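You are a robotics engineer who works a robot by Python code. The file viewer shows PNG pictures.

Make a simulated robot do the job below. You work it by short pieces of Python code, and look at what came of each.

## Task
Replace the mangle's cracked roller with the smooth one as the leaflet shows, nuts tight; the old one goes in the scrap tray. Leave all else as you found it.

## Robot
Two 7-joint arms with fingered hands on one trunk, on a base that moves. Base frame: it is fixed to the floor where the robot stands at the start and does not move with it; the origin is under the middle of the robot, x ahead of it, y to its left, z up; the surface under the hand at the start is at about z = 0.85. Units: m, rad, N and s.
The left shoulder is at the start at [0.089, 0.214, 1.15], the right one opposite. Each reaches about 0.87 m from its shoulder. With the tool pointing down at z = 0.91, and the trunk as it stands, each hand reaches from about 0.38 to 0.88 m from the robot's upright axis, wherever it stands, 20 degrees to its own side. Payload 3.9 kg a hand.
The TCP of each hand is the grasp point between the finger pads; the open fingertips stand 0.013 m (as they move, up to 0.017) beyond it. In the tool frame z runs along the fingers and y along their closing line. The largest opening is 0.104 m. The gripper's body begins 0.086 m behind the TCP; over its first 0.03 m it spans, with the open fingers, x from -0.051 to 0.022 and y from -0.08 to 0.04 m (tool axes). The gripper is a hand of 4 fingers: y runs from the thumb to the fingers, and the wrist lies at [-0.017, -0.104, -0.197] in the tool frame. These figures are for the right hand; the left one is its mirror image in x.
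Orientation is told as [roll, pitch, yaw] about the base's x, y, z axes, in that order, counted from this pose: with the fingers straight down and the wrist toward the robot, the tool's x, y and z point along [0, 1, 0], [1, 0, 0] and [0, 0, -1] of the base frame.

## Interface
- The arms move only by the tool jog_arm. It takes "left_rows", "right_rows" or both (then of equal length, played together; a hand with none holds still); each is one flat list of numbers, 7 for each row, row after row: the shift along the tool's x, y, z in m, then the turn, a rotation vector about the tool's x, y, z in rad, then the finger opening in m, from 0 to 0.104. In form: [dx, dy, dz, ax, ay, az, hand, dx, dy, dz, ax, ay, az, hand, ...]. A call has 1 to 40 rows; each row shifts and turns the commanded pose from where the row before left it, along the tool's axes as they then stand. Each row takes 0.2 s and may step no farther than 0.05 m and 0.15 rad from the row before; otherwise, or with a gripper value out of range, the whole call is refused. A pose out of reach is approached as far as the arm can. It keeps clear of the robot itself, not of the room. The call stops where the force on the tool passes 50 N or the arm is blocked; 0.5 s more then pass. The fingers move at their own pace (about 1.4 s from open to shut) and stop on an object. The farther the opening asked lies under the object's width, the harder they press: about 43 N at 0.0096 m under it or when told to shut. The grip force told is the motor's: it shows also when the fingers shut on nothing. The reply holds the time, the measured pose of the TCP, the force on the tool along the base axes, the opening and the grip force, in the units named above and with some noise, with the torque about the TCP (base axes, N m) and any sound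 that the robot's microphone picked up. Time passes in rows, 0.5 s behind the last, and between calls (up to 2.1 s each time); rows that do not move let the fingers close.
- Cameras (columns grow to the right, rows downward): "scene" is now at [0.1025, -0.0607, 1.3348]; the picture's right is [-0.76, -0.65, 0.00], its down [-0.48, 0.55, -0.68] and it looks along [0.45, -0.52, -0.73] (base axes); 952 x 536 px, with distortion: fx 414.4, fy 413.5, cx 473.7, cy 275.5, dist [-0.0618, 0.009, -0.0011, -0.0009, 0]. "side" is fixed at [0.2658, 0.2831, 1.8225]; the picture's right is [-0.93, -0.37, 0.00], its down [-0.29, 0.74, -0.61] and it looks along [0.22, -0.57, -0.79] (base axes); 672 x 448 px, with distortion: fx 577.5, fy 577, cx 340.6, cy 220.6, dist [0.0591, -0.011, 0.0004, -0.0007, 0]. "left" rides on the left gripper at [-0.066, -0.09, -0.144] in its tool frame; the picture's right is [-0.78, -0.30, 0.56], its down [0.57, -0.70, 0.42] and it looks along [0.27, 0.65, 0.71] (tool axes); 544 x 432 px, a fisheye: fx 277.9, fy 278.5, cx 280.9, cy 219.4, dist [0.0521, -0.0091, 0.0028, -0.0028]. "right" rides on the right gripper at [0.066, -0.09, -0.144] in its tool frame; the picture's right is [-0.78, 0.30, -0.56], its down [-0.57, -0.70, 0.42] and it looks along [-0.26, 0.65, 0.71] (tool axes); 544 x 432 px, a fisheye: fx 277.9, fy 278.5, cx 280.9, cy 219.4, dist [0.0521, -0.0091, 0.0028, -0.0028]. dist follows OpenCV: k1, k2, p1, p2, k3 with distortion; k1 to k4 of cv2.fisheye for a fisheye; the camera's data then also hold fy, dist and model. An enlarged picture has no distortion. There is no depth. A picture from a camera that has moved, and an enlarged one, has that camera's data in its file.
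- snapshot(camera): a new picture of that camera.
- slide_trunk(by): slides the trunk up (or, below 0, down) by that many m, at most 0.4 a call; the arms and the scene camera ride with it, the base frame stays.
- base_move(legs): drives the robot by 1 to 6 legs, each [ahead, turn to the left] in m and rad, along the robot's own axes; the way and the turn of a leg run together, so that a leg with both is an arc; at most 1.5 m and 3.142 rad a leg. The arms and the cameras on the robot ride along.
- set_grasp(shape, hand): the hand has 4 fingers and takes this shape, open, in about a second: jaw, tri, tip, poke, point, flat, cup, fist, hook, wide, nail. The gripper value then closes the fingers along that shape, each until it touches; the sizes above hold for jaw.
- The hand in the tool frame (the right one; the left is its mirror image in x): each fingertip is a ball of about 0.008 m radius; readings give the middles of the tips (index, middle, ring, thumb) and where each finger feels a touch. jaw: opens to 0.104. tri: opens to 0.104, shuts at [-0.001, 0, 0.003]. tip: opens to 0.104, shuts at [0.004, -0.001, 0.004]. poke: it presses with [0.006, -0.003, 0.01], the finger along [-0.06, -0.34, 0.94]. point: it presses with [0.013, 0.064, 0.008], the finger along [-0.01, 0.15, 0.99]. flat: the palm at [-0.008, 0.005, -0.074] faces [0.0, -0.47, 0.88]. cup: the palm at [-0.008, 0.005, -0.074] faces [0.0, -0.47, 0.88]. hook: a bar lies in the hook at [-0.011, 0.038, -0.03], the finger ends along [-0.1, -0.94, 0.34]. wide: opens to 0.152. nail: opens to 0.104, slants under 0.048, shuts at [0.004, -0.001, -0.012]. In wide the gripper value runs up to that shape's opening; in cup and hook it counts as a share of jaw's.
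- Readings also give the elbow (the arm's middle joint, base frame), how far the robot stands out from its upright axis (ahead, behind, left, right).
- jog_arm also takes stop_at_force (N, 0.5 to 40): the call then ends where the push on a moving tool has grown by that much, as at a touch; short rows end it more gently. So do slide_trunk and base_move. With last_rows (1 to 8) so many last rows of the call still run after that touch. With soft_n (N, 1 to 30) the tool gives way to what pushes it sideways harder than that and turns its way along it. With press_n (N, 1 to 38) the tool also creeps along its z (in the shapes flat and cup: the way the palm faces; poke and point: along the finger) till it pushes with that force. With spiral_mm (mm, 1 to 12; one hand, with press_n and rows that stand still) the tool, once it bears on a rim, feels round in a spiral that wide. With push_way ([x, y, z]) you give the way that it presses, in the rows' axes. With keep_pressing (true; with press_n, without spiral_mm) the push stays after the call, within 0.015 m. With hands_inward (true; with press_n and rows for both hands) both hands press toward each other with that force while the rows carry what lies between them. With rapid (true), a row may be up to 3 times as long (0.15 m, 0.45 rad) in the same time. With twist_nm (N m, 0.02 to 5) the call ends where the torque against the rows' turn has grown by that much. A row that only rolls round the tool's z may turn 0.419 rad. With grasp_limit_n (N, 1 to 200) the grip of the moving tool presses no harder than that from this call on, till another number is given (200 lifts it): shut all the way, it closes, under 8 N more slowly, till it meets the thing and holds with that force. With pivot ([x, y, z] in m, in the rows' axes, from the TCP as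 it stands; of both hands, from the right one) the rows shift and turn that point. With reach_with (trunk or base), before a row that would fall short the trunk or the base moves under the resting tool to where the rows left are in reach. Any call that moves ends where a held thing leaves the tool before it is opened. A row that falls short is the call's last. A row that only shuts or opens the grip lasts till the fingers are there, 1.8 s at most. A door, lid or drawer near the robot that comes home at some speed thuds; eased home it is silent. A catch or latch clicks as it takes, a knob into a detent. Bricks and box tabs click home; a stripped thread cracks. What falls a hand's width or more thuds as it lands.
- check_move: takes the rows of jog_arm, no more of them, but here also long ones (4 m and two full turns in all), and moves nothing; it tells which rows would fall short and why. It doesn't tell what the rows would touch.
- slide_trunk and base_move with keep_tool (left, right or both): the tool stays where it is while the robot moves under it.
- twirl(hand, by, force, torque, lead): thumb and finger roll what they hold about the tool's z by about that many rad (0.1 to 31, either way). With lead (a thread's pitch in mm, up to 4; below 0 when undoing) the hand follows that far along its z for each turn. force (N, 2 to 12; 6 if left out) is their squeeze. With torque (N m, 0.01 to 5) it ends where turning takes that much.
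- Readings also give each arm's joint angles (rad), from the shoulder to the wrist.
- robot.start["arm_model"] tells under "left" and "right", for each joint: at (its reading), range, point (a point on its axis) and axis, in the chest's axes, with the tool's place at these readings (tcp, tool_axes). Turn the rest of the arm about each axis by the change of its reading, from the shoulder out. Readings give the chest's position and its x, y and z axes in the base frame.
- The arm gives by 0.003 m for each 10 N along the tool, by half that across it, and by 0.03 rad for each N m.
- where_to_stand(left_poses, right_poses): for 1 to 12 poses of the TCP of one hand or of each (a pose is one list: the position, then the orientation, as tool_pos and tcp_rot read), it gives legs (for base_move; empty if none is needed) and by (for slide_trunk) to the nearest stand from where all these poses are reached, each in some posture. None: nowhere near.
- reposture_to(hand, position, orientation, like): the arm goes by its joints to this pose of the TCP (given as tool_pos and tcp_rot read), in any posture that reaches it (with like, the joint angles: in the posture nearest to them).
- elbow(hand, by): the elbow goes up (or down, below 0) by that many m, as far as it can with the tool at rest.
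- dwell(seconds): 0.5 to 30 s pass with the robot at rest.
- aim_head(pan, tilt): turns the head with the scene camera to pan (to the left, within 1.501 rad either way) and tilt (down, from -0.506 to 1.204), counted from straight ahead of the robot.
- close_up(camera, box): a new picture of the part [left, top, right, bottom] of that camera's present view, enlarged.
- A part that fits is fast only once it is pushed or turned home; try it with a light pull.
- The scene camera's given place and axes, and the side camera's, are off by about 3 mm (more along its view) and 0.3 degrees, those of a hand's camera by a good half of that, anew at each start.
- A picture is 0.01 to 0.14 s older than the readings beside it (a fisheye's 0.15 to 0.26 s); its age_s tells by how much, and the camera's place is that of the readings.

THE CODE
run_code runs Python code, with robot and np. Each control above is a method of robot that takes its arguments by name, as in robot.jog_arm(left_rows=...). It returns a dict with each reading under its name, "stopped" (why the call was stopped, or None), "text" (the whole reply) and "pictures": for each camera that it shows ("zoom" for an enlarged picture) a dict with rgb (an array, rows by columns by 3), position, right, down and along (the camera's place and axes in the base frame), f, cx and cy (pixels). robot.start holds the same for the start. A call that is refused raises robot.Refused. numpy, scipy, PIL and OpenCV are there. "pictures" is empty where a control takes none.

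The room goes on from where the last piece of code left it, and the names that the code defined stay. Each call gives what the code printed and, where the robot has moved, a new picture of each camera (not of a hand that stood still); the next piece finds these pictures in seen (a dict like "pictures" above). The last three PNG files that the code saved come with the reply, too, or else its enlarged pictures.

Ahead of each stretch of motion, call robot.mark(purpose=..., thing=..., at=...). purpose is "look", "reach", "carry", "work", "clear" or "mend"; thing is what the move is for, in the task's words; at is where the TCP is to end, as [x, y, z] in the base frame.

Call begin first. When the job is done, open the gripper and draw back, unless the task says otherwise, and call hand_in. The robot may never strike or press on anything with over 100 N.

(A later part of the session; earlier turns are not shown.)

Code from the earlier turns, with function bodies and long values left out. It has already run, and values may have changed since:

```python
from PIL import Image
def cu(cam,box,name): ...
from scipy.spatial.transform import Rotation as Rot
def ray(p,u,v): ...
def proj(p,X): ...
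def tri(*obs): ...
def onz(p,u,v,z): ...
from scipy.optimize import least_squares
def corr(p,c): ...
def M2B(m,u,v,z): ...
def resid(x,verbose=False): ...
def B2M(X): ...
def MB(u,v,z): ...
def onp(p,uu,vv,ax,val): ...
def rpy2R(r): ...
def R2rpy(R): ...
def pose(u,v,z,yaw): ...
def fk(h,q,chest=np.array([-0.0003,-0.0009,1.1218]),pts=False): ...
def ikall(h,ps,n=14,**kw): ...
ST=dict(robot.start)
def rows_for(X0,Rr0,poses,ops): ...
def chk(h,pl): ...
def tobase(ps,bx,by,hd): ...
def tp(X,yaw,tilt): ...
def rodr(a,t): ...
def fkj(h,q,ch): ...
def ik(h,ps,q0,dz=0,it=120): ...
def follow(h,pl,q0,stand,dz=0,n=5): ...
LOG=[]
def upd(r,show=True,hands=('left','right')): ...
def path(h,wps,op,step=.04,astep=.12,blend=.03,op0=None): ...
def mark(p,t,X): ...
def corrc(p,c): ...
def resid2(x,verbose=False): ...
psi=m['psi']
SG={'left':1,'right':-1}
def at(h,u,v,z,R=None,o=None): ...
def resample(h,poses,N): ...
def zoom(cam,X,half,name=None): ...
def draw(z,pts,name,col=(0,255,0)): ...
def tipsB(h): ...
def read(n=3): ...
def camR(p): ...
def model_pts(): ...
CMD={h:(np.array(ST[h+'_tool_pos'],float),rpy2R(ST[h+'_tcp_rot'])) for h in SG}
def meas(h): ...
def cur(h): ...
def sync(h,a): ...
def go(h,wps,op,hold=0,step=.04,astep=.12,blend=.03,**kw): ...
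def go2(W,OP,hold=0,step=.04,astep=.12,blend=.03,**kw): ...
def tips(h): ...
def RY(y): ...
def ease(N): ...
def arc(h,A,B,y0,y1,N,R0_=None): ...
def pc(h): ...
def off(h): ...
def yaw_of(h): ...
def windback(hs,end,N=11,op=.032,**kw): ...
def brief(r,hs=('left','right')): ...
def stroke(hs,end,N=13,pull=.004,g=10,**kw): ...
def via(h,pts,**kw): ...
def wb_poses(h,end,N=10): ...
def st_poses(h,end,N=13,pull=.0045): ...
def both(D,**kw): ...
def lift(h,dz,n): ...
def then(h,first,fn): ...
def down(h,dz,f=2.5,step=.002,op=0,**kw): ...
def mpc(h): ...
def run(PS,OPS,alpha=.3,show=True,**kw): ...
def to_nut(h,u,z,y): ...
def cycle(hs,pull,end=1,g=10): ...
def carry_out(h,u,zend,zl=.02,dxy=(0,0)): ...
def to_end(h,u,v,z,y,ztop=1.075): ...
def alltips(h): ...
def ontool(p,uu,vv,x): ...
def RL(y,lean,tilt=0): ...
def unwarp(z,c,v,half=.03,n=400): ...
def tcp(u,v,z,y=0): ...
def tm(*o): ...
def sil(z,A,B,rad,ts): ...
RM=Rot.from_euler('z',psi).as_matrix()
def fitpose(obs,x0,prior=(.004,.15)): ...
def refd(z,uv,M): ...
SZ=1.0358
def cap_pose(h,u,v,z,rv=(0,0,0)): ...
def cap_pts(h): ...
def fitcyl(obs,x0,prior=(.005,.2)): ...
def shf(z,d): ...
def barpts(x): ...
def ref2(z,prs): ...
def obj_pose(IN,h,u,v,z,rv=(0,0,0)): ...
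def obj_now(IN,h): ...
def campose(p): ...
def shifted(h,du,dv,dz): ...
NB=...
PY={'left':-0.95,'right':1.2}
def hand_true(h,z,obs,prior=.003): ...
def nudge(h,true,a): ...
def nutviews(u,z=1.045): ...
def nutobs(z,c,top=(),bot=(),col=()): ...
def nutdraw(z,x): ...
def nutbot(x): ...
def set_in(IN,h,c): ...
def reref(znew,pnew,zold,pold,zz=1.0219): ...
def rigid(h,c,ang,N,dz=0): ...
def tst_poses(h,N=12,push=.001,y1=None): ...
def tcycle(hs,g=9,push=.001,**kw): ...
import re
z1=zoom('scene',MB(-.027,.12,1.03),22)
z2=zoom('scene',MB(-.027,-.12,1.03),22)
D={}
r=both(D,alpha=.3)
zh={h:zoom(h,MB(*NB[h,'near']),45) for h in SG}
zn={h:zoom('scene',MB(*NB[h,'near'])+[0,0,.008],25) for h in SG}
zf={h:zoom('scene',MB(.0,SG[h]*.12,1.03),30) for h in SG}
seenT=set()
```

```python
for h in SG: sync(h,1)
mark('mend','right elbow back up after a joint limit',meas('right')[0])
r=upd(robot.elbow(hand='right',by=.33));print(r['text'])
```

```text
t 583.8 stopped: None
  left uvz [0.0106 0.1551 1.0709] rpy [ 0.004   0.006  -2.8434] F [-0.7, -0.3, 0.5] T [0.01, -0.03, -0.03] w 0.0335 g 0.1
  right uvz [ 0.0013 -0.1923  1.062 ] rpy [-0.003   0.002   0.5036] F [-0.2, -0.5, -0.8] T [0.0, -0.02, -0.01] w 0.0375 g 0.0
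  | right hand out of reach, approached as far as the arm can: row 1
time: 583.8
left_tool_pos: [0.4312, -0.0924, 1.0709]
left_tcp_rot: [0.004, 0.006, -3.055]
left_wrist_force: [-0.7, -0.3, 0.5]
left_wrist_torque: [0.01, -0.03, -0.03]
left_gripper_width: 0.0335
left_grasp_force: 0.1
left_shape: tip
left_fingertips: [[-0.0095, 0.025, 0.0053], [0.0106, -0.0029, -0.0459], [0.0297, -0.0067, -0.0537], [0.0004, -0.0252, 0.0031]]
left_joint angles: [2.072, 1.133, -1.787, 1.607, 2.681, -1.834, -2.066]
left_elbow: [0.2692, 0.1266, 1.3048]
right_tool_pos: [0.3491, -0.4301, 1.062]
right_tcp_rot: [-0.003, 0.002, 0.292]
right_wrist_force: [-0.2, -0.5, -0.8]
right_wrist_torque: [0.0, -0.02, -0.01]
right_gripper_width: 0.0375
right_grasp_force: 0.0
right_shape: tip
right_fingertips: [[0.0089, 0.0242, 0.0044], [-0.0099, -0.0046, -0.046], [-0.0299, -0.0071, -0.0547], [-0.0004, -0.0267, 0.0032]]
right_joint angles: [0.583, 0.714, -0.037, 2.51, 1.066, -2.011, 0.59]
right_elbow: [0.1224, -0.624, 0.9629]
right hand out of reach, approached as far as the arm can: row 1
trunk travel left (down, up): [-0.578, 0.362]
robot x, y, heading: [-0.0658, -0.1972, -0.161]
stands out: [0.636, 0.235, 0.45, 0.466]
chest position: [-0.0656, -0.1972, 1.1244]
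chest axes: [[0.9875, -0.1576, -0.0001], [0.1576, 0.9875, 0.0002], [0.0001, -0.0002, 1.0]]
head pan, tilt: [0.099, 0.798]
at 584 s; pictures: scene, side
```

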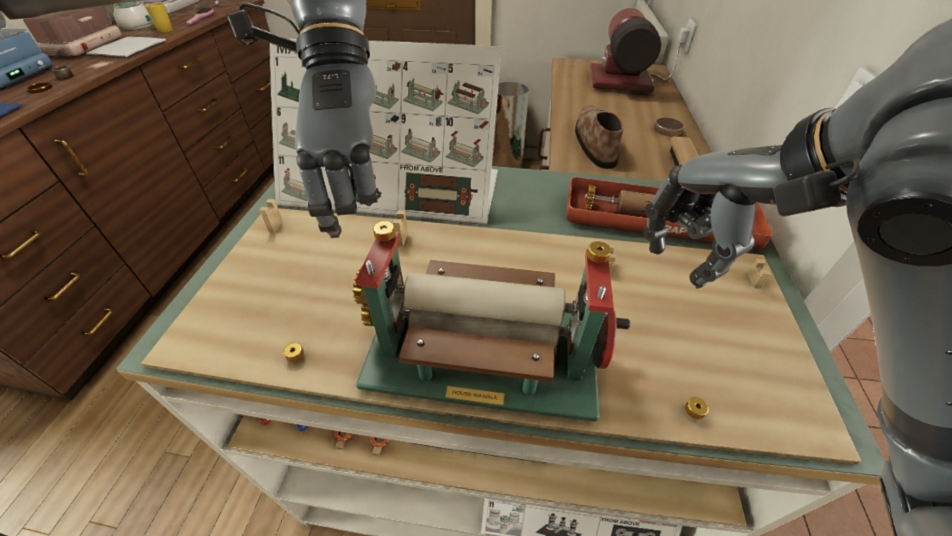

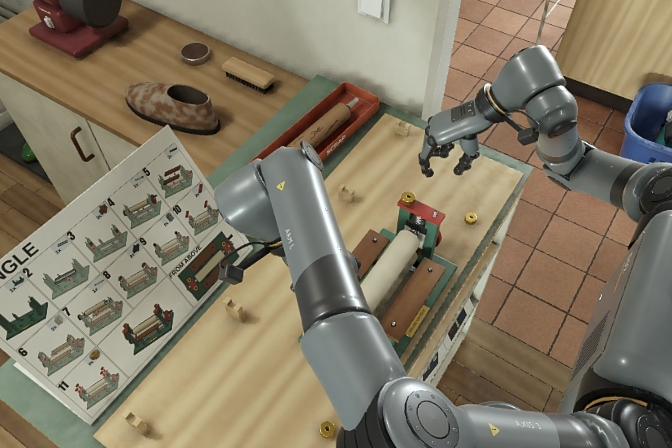

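```python
for h in SG:
    X,R=D[h][0][4];print(h,'row5',B2M(X+R@off(h)),R2rpy(R)[2]-psi,'now',mpc(h))
    print(robot.check_move(**{h+'_rows':[0,0,0,0,0,0,.035]})['text']);print(np.round(alltips(h),4))
AM=robot.start['arm_model']
def fk(h,q,st=None):
    st=st or ST;M=AM[h];R=np.eye(3);t=np.zeros(3);pts=[]
    for i in range(7):
        p=np.array(M['point'][i]);a=np.array(M['axis'][i]);a=a/np.linalg.norm(a);pts.append(R@p+t)
        Q=Rot.from_rotvec(a*(q[i]-M['at'][i])).as_matrix();t=t+R@(p-Q@p);R=R@Q
    C=np.array(st['chest axes']).T;c=np.array(st['chest position'])
    return c+C@(R@np.array(M['tcp'])+t),C@R@np.array(M['tool_axes']).T,[c+C@p for p in pts]
X,R,pts=fk('right',ST['right_joint angles']);print(X,R2rpy(R),ST['right_tool_pos'],np.round([B2M(p) for p in pts],3))
for t in LOG:
    if t and re.search(r'time: (469.0|452.6)',t): print(re.search(r'right_joint angles: (.*)',t)[1],re.search(r'right_elbow: (.*)',t)[1])
```

```text
left row5 [0.0121 0.1606 1.068 ] -2.8421365411550634 now [0.0117 0.1593 1.0679]
every row is in reach
left fingertips at the last pose, as now bent (base frame): [[0.407, -0.085, 1.065], [0.435, -0.102, 1.116], [0.441, -0.121, 1.124], [0.457, -0.089, 1.067]]
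[[ 0.4055 -0.0851  1.0654]
 [ 0.4347 -0.1026  1.1169]
 [ 0.4401 -0.1212  1.1248]
 [ 0.4564 -0.0906  1.068 ]]
right row5 [-0.016  -0.2121  1.0501] 0.6264479780898511 now [-0.0019 -0.1892  1.059 ]
every row is in reach
right fingertips at the last pose, as now bent (base frame): [[0.368, -0.417, 1.056], [0.347, -0.444, 1.106], [0.35, -0.463, 1.114], [0.322, -0.44, 1.057]]
[[ 0.3697 -0.4146  1.0575]
 [ 0.3476 -0.4407  1.108 ]
 [ 0.351  -0.4606  1.1168]
 [ 0.3236 -0.4382  1.0589]]
[ 0.3479 -0.4314  1.0606] [-0.0019  0.0026  0.2943] [0.3491, -0.4301, 1.062] [[-0.375 -0.201  1.124]
 [-0.36  -0.269  1.128]
 [-0.314 -0.319  1.075]
 [-0.181 -0.43   0.966]
 [-0.145 -0.368  1.054]
 [-0.083 -0.259  1.257]
 [-0.054 -0.243  1.213]]
[1.89, 1.892, -2.058, 2.363, 2.154, -0.742, -0.836] [-0.0282, -0.7004, 1.2305]
[1.89, 1.892, -2.058, 2.363, 2.154, -0.742, -0.836] [-0.0282, -0.7004, 1.2305]
[1.88, 1.822, -2.098, 2.32, 2.077, -0.625, -0.675] [-0.0141, -0.7043, 1.2362]
[1.88, 1.822, -2.098, 2.32, 2.077, -0.625, -0.675] [-0.0141, -0.7043, 1.2362]
at 584 s; pictures: scene, side
```

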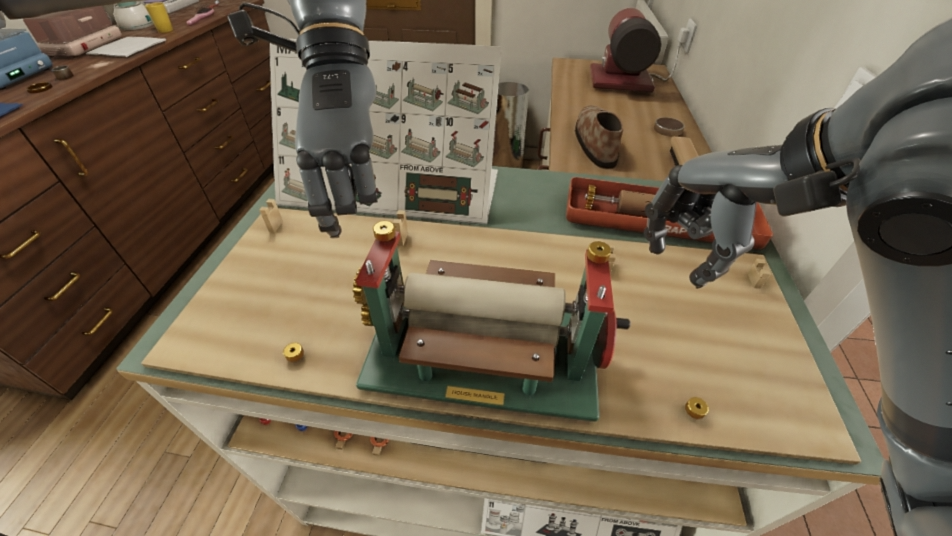

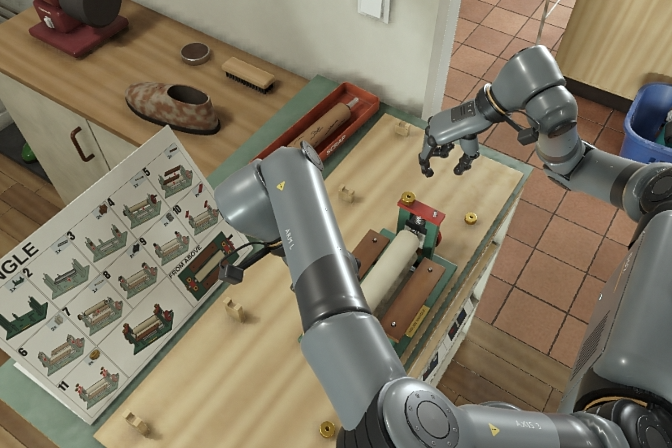

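```python
def csync(h,op=None):
    """set CMD position from the robot's own commanded pose"""
    op=ST[h+'_gripper_width'] if op is None else op
    t=robot.check_move(**{h+'_rows':[0,0,0,0,0,0,float(op)]})['text'];T=np.array(eval(re.search(r'\(base frame\): (.*)',t)[1]))
    X,R=cur(h);d=(T-np.array([X+R@np.array(p) for p in ST[h+'_fingertips']])).mean(0);CMD[h]=(X+d,R);return RM.T@d
for h in SG: print(csync(h))
def ik(h,X,R,q0):
    lo,hi=np.array(AM[h]['range']).T
    def f(q):
        x,r_,_=fk(h,q);return np.r_[(x-X)/.001,Rot.from_matrix(r_@R.T).as_rotvec()/.003,(q-q0)*.3]
    s=least_squares(f,np.clip(q0,lo+1e-3,hi-1e-3),bounds=(lo,hi));return s.x,np.abs(s.fun[:6]).max()
q0=np.array(ST['right_joint angles']);u,v=NB['right','near'][:2]
for tgt in ((u,v,.97),(-.02,v,1.03),(0,-.24,1.05)):
    X,R=at('right',*tgt,R=RY(1.2));q1,e=ik('right',X,R,np.array([1.9,1.8,-2.05,2.33,2.1,-.7,-.75]));print(tgt,np.round(q1,2),e)
    for t in np.linspace(0,1,7):
        x,r_,pts=fk('right',q0+(q1-q0)*t);print('   ',B2M(x),'toolz',RM.T@r_[:,2],'elbow',B2M(pts[3]))
```

```text
[ 0.0005  0.0011 -0.0007]
[-0.001  -0.0019 -0.0018]
(np.float64(-0.052798670038868345), np.float64(-0.26953134624803604), 0.97) [ 2.05  2.13 -1.99  2.51  2.09 -0.93 -0.55] 0.003885588455376787
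    [ 0.0003 -0.1939  1.0606] toolz [-0.0013 -0.0029 -1.    ] elbow [-0.1806 -0.4303  0.9659]
    [-0.0128 -0.1446  1.0503] toolz [ 0.1245 -0.2712 -0.9544] elbow [-0.153  -0.4576  1.0467]
    [-0.022  -0.1501  1.0181] toolz [ 0.1776 -0.4575 -0.8713] elbow [-0.1575 -0.4807  1.1265]
    [-0.0261 -0.1934  0.9911] toolz [ 0.136  -0.5495 -0.8243] elbow [-0.1917 -0.5016  1.192 ]
    [-0.0337 -0.2439  0.977 ] toolz [ 0.0389 -0.5179 -0.8545] elbow [-0.2481 -0.5206  1.2315]
    [-0.0444 -0.2738  0.9712] toolz [-0.0311 -0.3306 -0.9433] elbow [-0.3144 -0.5364  1.2369]
    [-0.0484 -0.27    0.973 ] toolz [-0. -0. -1.] elbow [-0.3755 -0.5456  1.2064]
(-0.02, np.float64(-0.26953134624803604), 1.03) [ 2.09  2.01 -1.85  2.35  2.24 -1.03 -0.53] 0.0001597414529541652
    [ 0.0003 -0.1939  1.0606] toolz [-0.0013 -0.0029 -1.    ] elbow [-0.1806 -0.4303  0.9659]
    [-0.0101 -0.1449  1.0557] toolz [ 0.1012 -0.2563 -0.9613] elbow [-0.15   -0.4536  1.0453]
    [-0.0165 -0.1454  1.0332] toolz [ 0.1456 -0.4365 -0.8879] elbow [-0.1499 -0.4735  1.1246]
    [-0.0163 -0.1806  1.0163] toolz [ 0.1086 -0.5251 -0.8441] elbow [-0.1784 -0.4923  1.1915]
    [-0.0164 -0.2257  1.0129] toolz [ 0.0238 -0.4935 -0.8694] elbow [-0.2286 -0.5107  1.235 ]
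    [-0.0181 -0.2588  1.0193] toolz [-0.0346 -0.3144 -0.9487] elbow [-0.2892 -0.528   1.2475]
    [-0.0156 -0.27    1.033 ] toolz [-0. -0. -1.] elbow [-0.3465 -0.5418  1.2267]
(0, -0.24, 1.05) [ 2.14  1.88 -1.84  2.29  2.26 -1.   -0.46] 0.00016138866087977988
    [ 0.0003 -0.1939  1.0606] toolz [-0.0013 -0.0029 -1.    ] elbow [-0.1806 -0.4303  0.9659]
    [-0.0101 -0.1369  1.0582] toolz [ 0.0939 -0.2303 -0.9686] elbow [-0.1464 -0.4485  1.0431]
    [-0.0176 -0.1278  1.0374] toolz [ 0.137  -0.3964 -0.9078] elbow [-0.1411 -0.4643  1.1213]
    [-0.0161 -0.1536  1.0213] toolz [ 0.1057 -0.4815 -0.87  ] elbow [-0.1631 -0.4803  1.1894]
    [-0.0109 -0.192   1.0199] toolz [ 0.0288 -0.4554 -0.8898] elbow [-0.2063 -0.4975  1.2371]
    [-0.005  -0.2238  1.0316] toolz [-0.0271 -0.2912 -0.9563] elbow [-0.2608 -0.5158  1.2572]
    [ 0.0044 -0.2404  1.053 ] toolz [-0. -0. -1.] elbow [-0.3143 -0.5329  1.2469]
at 584 s; pictures: scene, side
```

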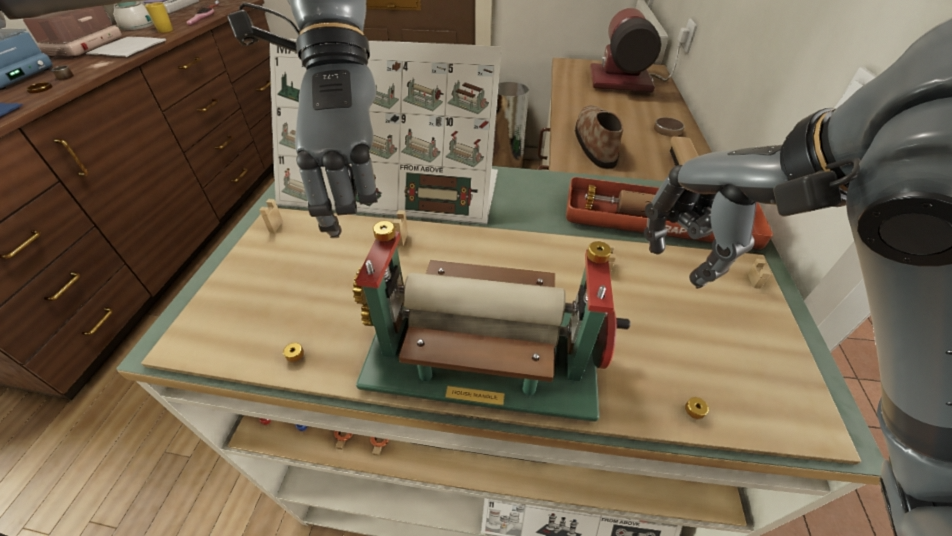

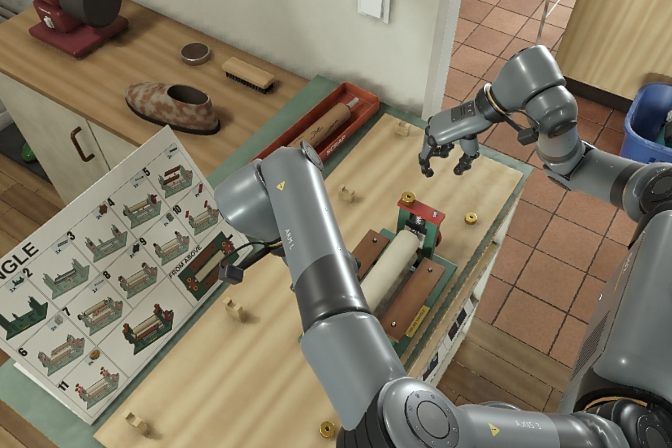

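```python
QN={'right':np.array([1.9,1.8,-2.05,2.33,2.1,-.7,-.75])};QN['left']=QN['right'].copy()
for h,ys in (('left',(-.95,-1.2,-1.4,-1.57)),('right',(1.2,1.4,1.57))):
    u,v=NB[h,'near'][:2]
    for y in ys:
        print(h,y,[round(ik(h,*at(h,a,b,z,R=RY(y)),QN[h])[0][3],2) for a,b,z in ((u,v,.87),(u,v,.97),(u*.7,v*.8,1.05),(-.027,SG[h]*.12,1.035))])
PN={'left':-1.45,'right':1.55}
h='right';u,v=NB[h,'near'][:2]
Pr=path(h,[at(h,.005,-.215,1.058,R=RY(.9)),at(h,-.01,-.255,1.04,R=RY(1.55))],0,step=.03,astep=.13)[0]
h='left';u,v=NB[h,'near'][:2]
Pl=path(h,[at(h,u*.6,v-.03,1.04,R=RY(-2.0)),at(h,u,v,.95,R=RY(PN[h])),at(h,u,v,.888,R=RY(PN[h]))],0,step=.034,astep=.14)[0]
print(len(Pr),len(Pl))
print(robot.check_move(right_rows=rows_for(*cur('right'),Pr,[.035]*len(Pr)))['text']);print(robot.check_move(left_rows=rows_for(*cur('left'),Pl,[.035]*len(Pl)))['text'])
```

```text
left -0.95 [np.float64(2.38), np.float64(2.4), np.float64(2.38), np.float64(2.46)]
left -1.2 [np.float64(2.26), np.float64(2.28), np.float64(2.26), np.float64(2.34)]
left -1.4 [np.float64(2.18), np.float64(2.2), np.float64(2.17), np.float64(2.25)]
left -1.57 [np.float64(2.11), np.float64(2.13), np.float64(2.1), np.float64(2.17)]
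right 1.2 [np.float64(2.5), np.float64(2.51), np.float64(2.45), np.float64(2.45)]
right 1.4 [np.float64(2.41), np.float64(2.43), np.float64(2.35), np.float64(2.36)]
right 1.57 [np.float64(2.34), np.float64(2.35), np.float64(2.28), np.float64(2.28)]
10 13
every row is in reach
right fingertips at the last pose, as now bent (base frame): [[0.326, -0.464, 1.039], [0.339, -0.496, 1.089], [0.357, -0.503, 1.097], [0.323, -0.515, 1.04]]
every row is in reach
left fingertips at the last pose, as now bent (base frame): [[0.385, -0.013, 0.886], [0.408, 0.012, 0.937], [0.427, 0.014, 0.945], [0.399, 0.036, 0.888]]
at 584 s; pictures: scene, side
```

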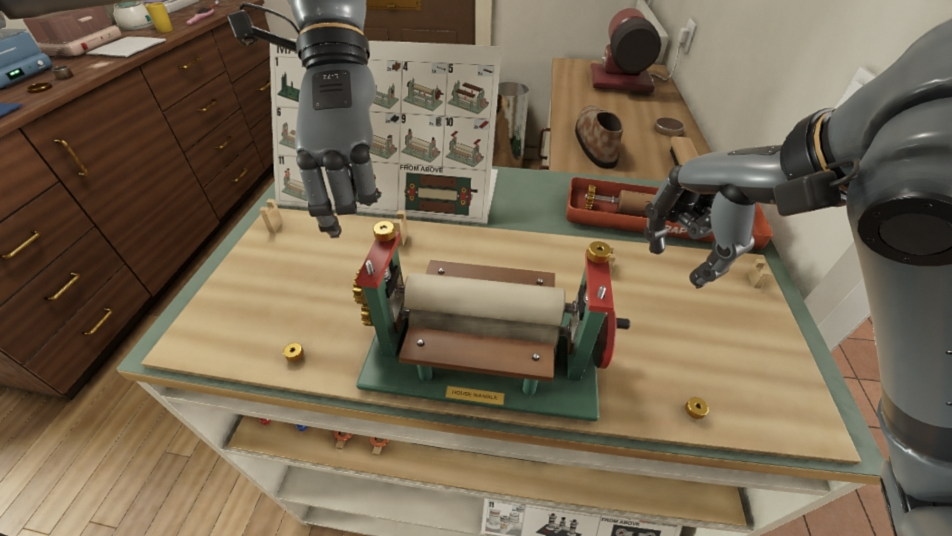

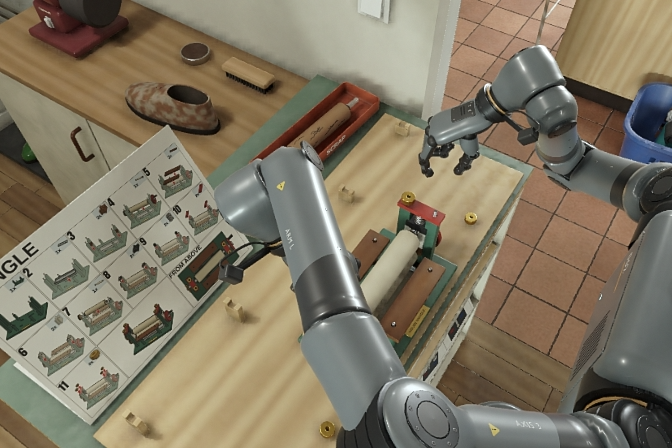

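```python
PN={'left':-1.2,'right':1.55}
h='left';u,v=NB[h,'near'][:2]
Pl=path(h,[at(h,u*.6,v-.03,1.04,R=RY(-1.95)),at(h,u,v,.95,R=RY(PN[h])),at(h,u,v,.888,R=RY(PN[h]))],0,step=.034,astep=.14)[0]
mark('reach','brass nuts',MB(*NB['left','near']))
r=both({'left':(Pl+[Pl[-1]],.035),'right':(Pr,.035)},alpha=.2)
print(r['right_joint angles'],B2M(r['right_elbow']))
```

```text
left err mm [-1.1  0.2  0. ]
right err mm [0.4 0.9 0.3]
t 587.4 stopped: None
  left pc [-0.0487  0.25    0.888 ] rpy [ 0.      0.001  -1.2004] F [-1.0, 0.2, 0.0] T [0.01, 0.0, -0.02] w 0.0336 g 0.1
  right pc [-0.0096 -0.254   1.0403] rpy [-0.002  -0.006   1.5456] F [-0.2, -0.2, -0.2] T [0.0, -0.03, 0.01] w 0.0375 g 0.1
[0.463, 1.133, 0.131, 2.175, 1.972, -1.714, -0.506] [-0.2351 -0.5155  1.0411]
at 587 s; pictures: scene, right, left, side
```

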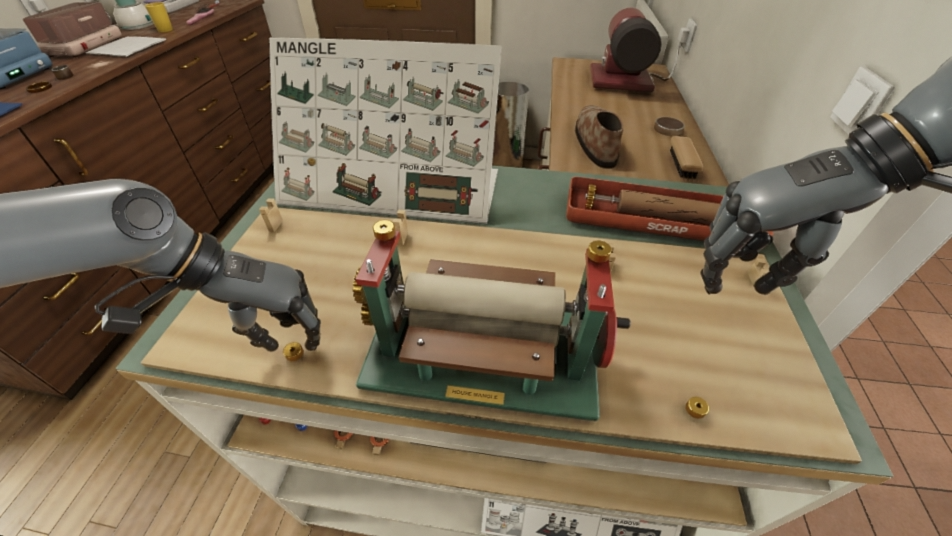

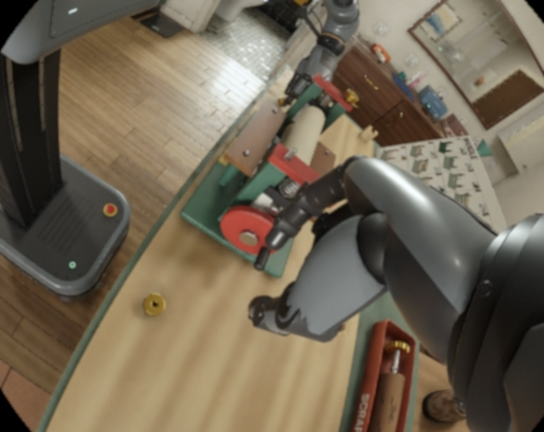

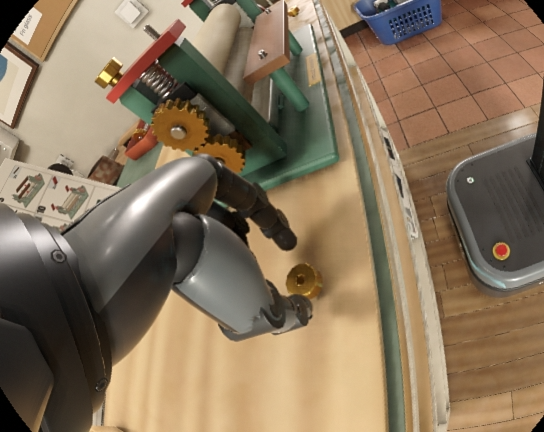

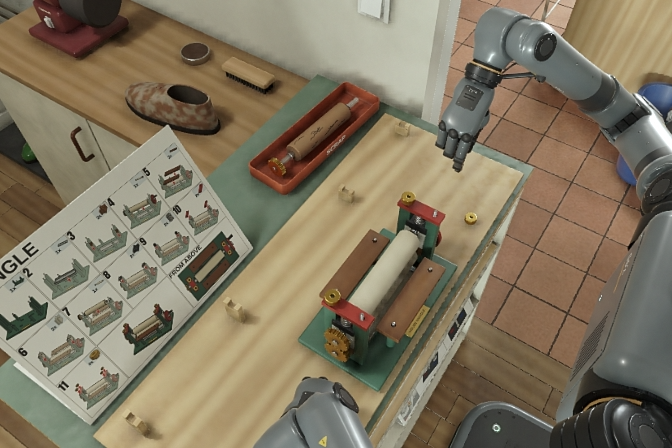

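```python
mark('mend','right elbow back up after a joint limit',meas('right')[0])
r=upd(robot.elbow(hand='right',by=.2),False);print(r['stopped'],r['right_joint angles'],B2M(r['right_elbow']),mpc('right'),[l for l in r['text'].split('\n') if 'reach' in l or 'elbow' in l])
print(csync('right'))
h='right';u,v=NB[h,'near'][:2];R=RY(PN[h])
Pr=path(h,[at(h,u,v,.96,R=R),at(h,u,v,.888,R=R)],0,step=.034,astep=.13)[0]
t=robot.check_move(right_rows=rows_for(*cur(h),Pr,[.035]*len(Pr)))['text'];print(t)
if t.startswith('every') and r['right_elbow'][2]>1.15:
    mark('reach','brass nuts',MB(*NB['right','near']))
    r=both({h:(Pr+[Pr[-1]]*2,.035)},alpha=0);print(r['right_joint angles'],B2M(r['right_elbow']))
for h in SG: print(h,csync(h),pc(h))
zh={h:zoom(h,MB(*NB[h,'near']),45) for h in SG}
Image.fromarray(np.hstack([draw(zh[h],[MB(*NB[h,'near']),alltips(h)[0],alltips(h)[3]],None) for h in SG])).save('z3.png')
```

```text
None [1.503, 1.829, -1.197, 2.171, 2.464, -1.19, -0.878] [-0.2952 -0.5315  1.2342] [-0.0108 -0.2542  1.0399] ['left_elbow: [0.1163, 0.2748, 1.2244]', 'right_elbow: [-0.012, -0.6994, 1.2342]']
[ 0.0001 -0.0005 -0.0001]
every row is in reach
right fingertips at the last pose, as now bent (base frame): [[0.281, -0.468, 0.887], [0.294, -0.5, 0.937], [0.312, -0.508, 0.945], [0.278, -0.52, 0.888]]
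right err mm [0.5 1.5 1.3]
t 591.4 stopped: None
  right pc [-0.0523 -0.268   0.8893] rpy [ 0.002  -0.001   1.5506] F [0.56, 0.45, -0.32] T [0.0, -0.01, 0.01] w 0.0375 g 0.0
[1.216, 1.887, -1.354, 2.367, 2.283, -0.852, -1.059] [-0.3106 -0.5409  1.2197]
left [-0.0006  0.0008  0.0002] [-0.0485  0.2506  0.8882]
right [-0.0001  0.0003 -0.    ] [-0.0529 -0.2692  0.888 ]
at 591 s; pictures: scene, right, side, z3.png
```

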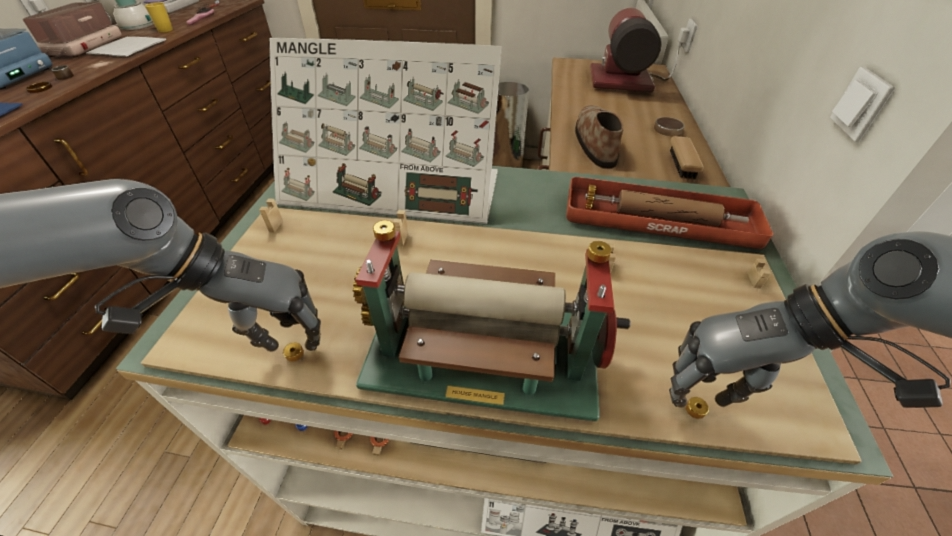

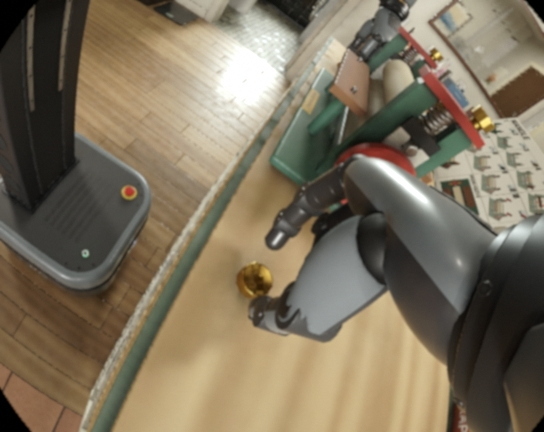

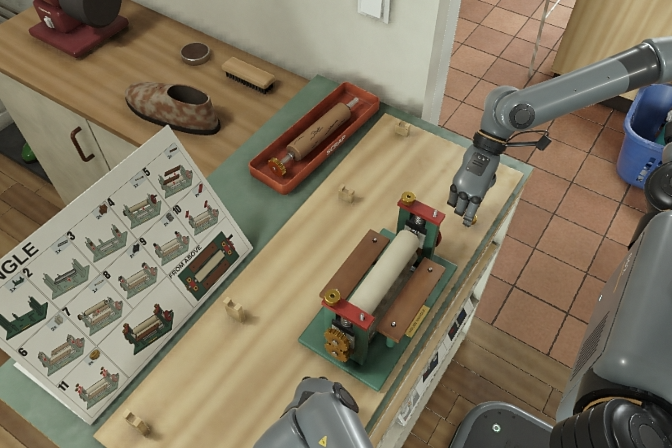

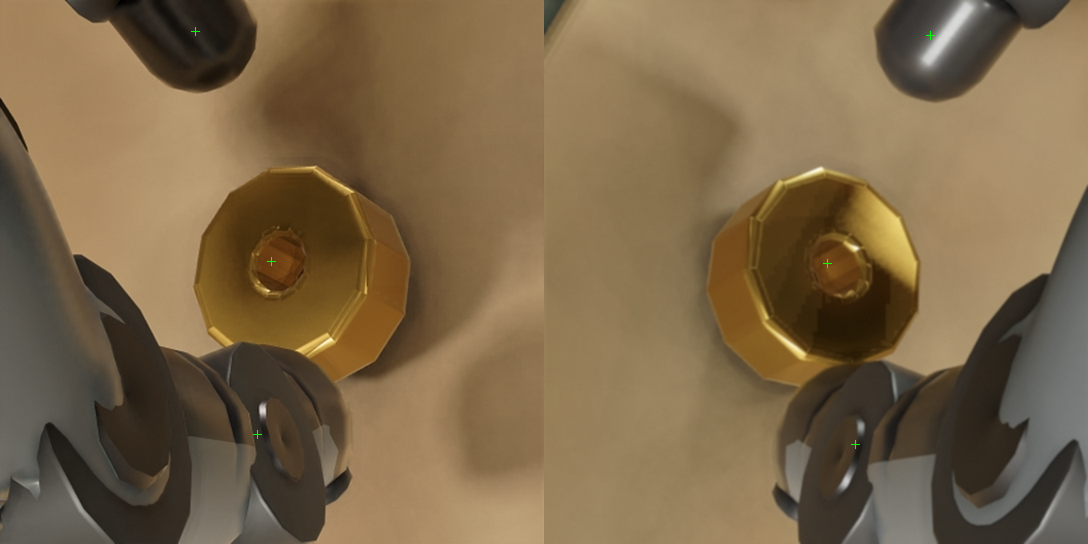

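```python
mark('reach','brass nuts',MB(*NB['left','near'][:2],.870))
D={}
for h in SG:
    u,v=NB[h,'near'][:2]+{'left':np.array([-.0004,0]),'right':np.array([.0006,0])}[h];R=RY(PN[h])
    P=[at(h,u,v,z,R=R) for z in (.884,.877,.872,.8703,.8703,.8703)]
    D[h]=(P,[.035]*5+[0])
r=both(D,alpha=0,grasp_limit_n=9)
for h in SG: print(tips(h),tips(h).mean(0))
zn={h:zoom('scene',MB(*NB[h,'near']),25) for h in SG}
Image.fromarray(np.vstack([draw(zn[h],[MB(*NB[h,'near'])],None) for h in SG])).save('z1.png')
zh={h:zoom(h,MB(*NB[h,'near']),45) for h in SG}
Image.fromarray(np.hstack([draw(zh[h],[MB(*NB[h,'near'])],None) for h in SG])).save('z3.png')
```

```text
left err mm [ 0.9  0.  -0.3]
right err mm [-1.   1.2 -1.6]
t 594.3 stopped: None
  left pc [-0.0472  0.2498  0.87  ] rpy [ 0.      0.001  -1.2004] F [-0.09, -0.15, -0.05] T [0.01, -0.01, -0.01] w 0.0184 g 8.9
  right pc [-0.0532 -0.2683  0.8687] rpy [ 0.002  -0.001   1.5506] F [-0.36, -0.6, 2.25] T [0.05, 0.02, 0.01] w 0.0184 g 8.8
[[-0.0444  0.2324  0.8688]
 [-0.0496  0.2682  0.8699]] [-0.047   0.2503  0.8694]
[[-0.0561 -0.2519  0.8666]
 [-0.0477 -0.2865  0.8687]] [-0.0519 -0.2692  0.8677]
at 594 s; pictures: scene, right, left, side, z1.png, z3.png
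```

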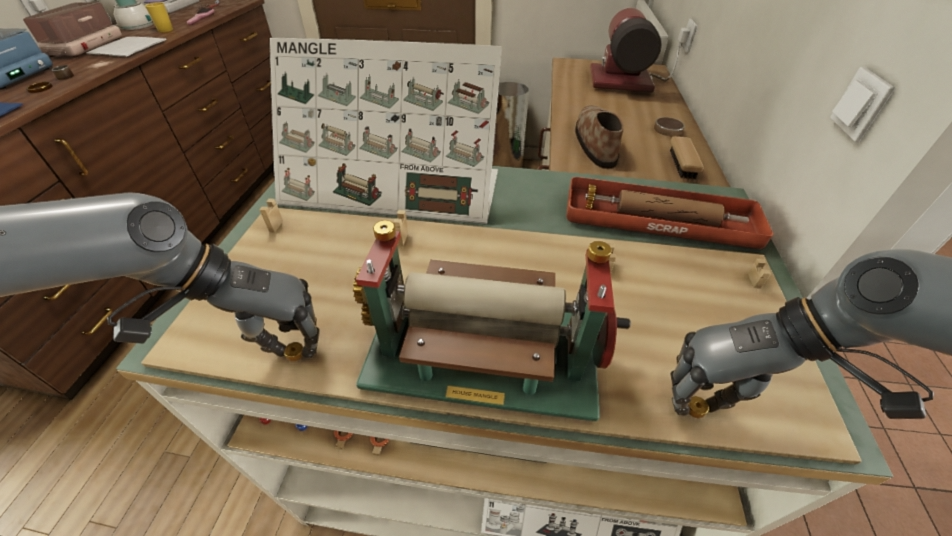

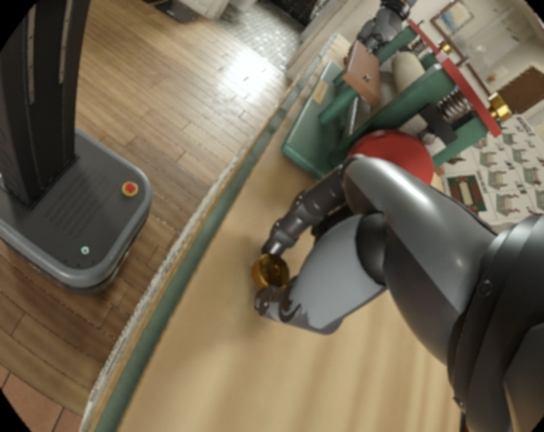

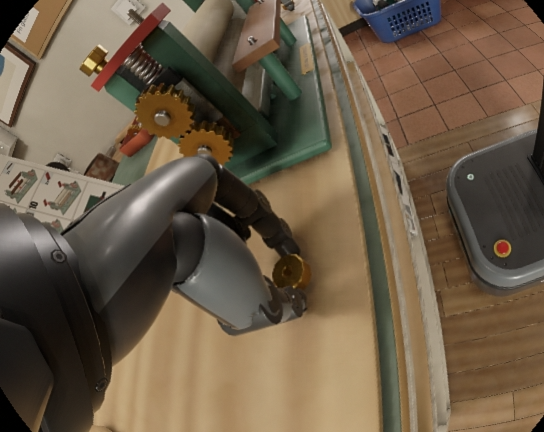

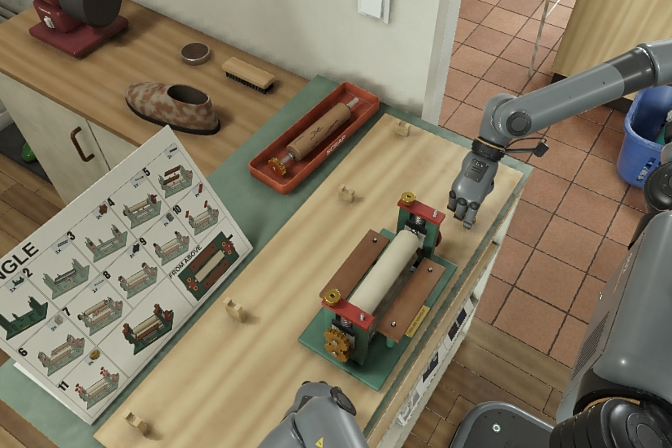

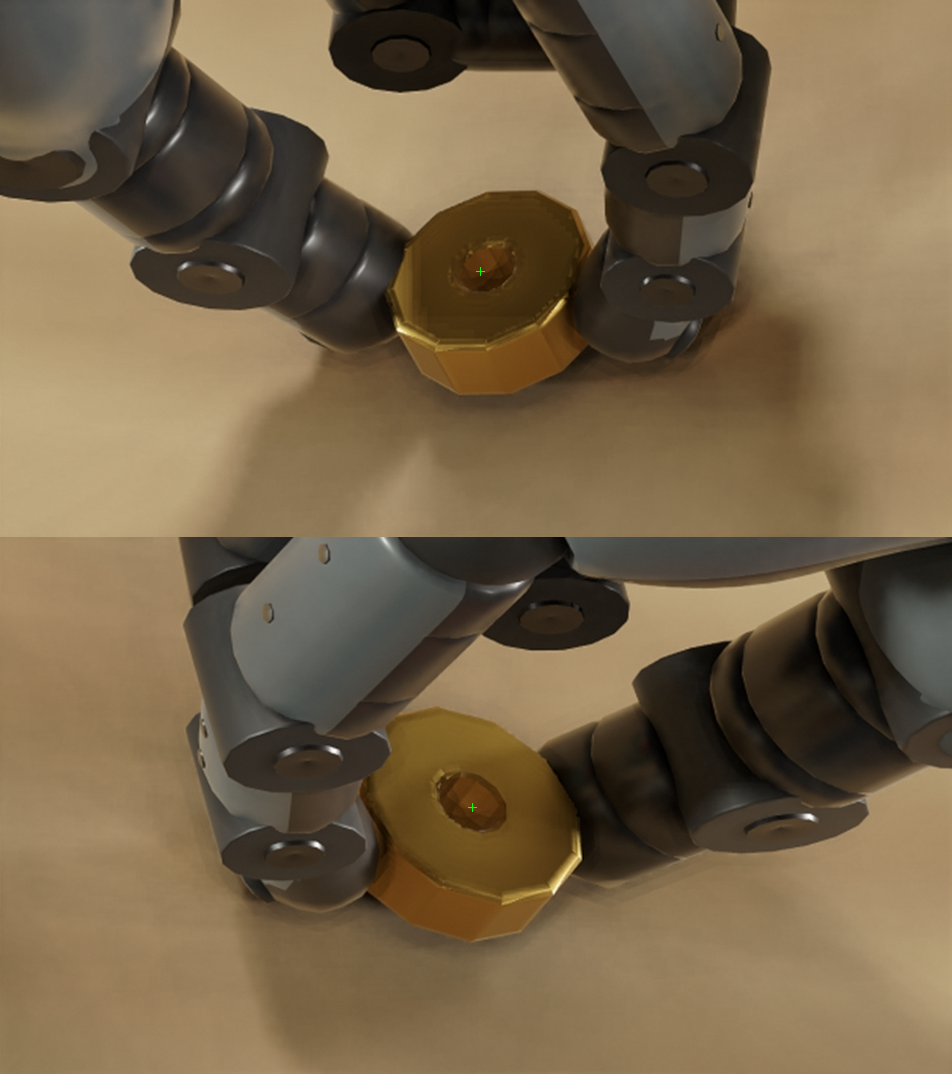

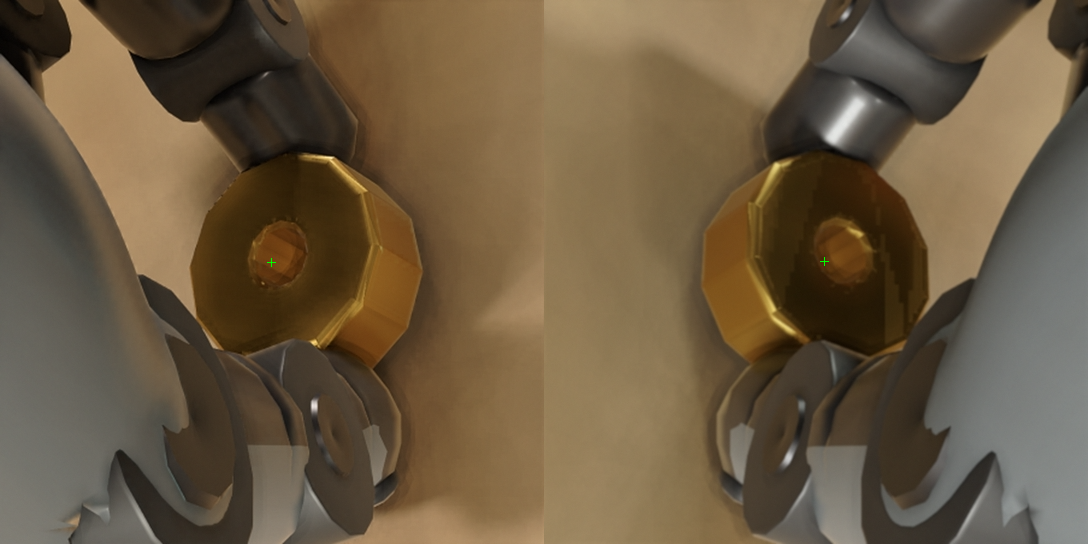

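```python
PY={'left':-1.0,'right':1.38}
D={}
for h in SG:
    P=to_end(h,-.027,SG[h]*.12,1.056,PY[h],ztop=1.075)
    D[h]=(P+[P[-1]]*3,0)
ok=[robot.check_move(**{h+'_rows':rows_for(*cur(h),D[h][0],[0]*len(D[h][0]))})['text'].split('\n')[0] for h in SG];print(ok)
if all(o.startswith('every') for o in ok):
    mark('carry','brass nuts',MB(-.027,.12,1.0375))
    r=both(D,alpha=0,grasp_limit_n=9)
    for h in SG: print(csync(h),pc(h))
    zs,zo,zh=nutviews(-.027)
```

```text
['every row is in reach', 'every row is in reach']
left err mm [ 3.4 -0.1 -3. ]
right err mm [-1.1  4.1  0.2]
t 597.6 stopped: None
  left pc [-0.0236  0.1199  1.053 ] rpy [-0.004   0.002  -0.9984] F [-0.04, -0.03, -0.46] T [0.02, 0.02, -0.01] w 0.0194 g 9.2
  right pc [-0.0281 -0.1159  1.0562] rpy [ 0.004  -0.005   1.3846] F [0.12, -0.15, -0.44] T [-0.01, 0.02, 0.0] w 0.0184 g 8.7
[ 0.0004 -0.0008  0.0001] [-0.0266  0.1192  1.0561]
[-0.0004 -0.0002  0.0003] [-0.0274 -0.1202  1.0563]
at 598 s; pictures: scene, right, left, side, z1.png, z2.png, z3.png
```

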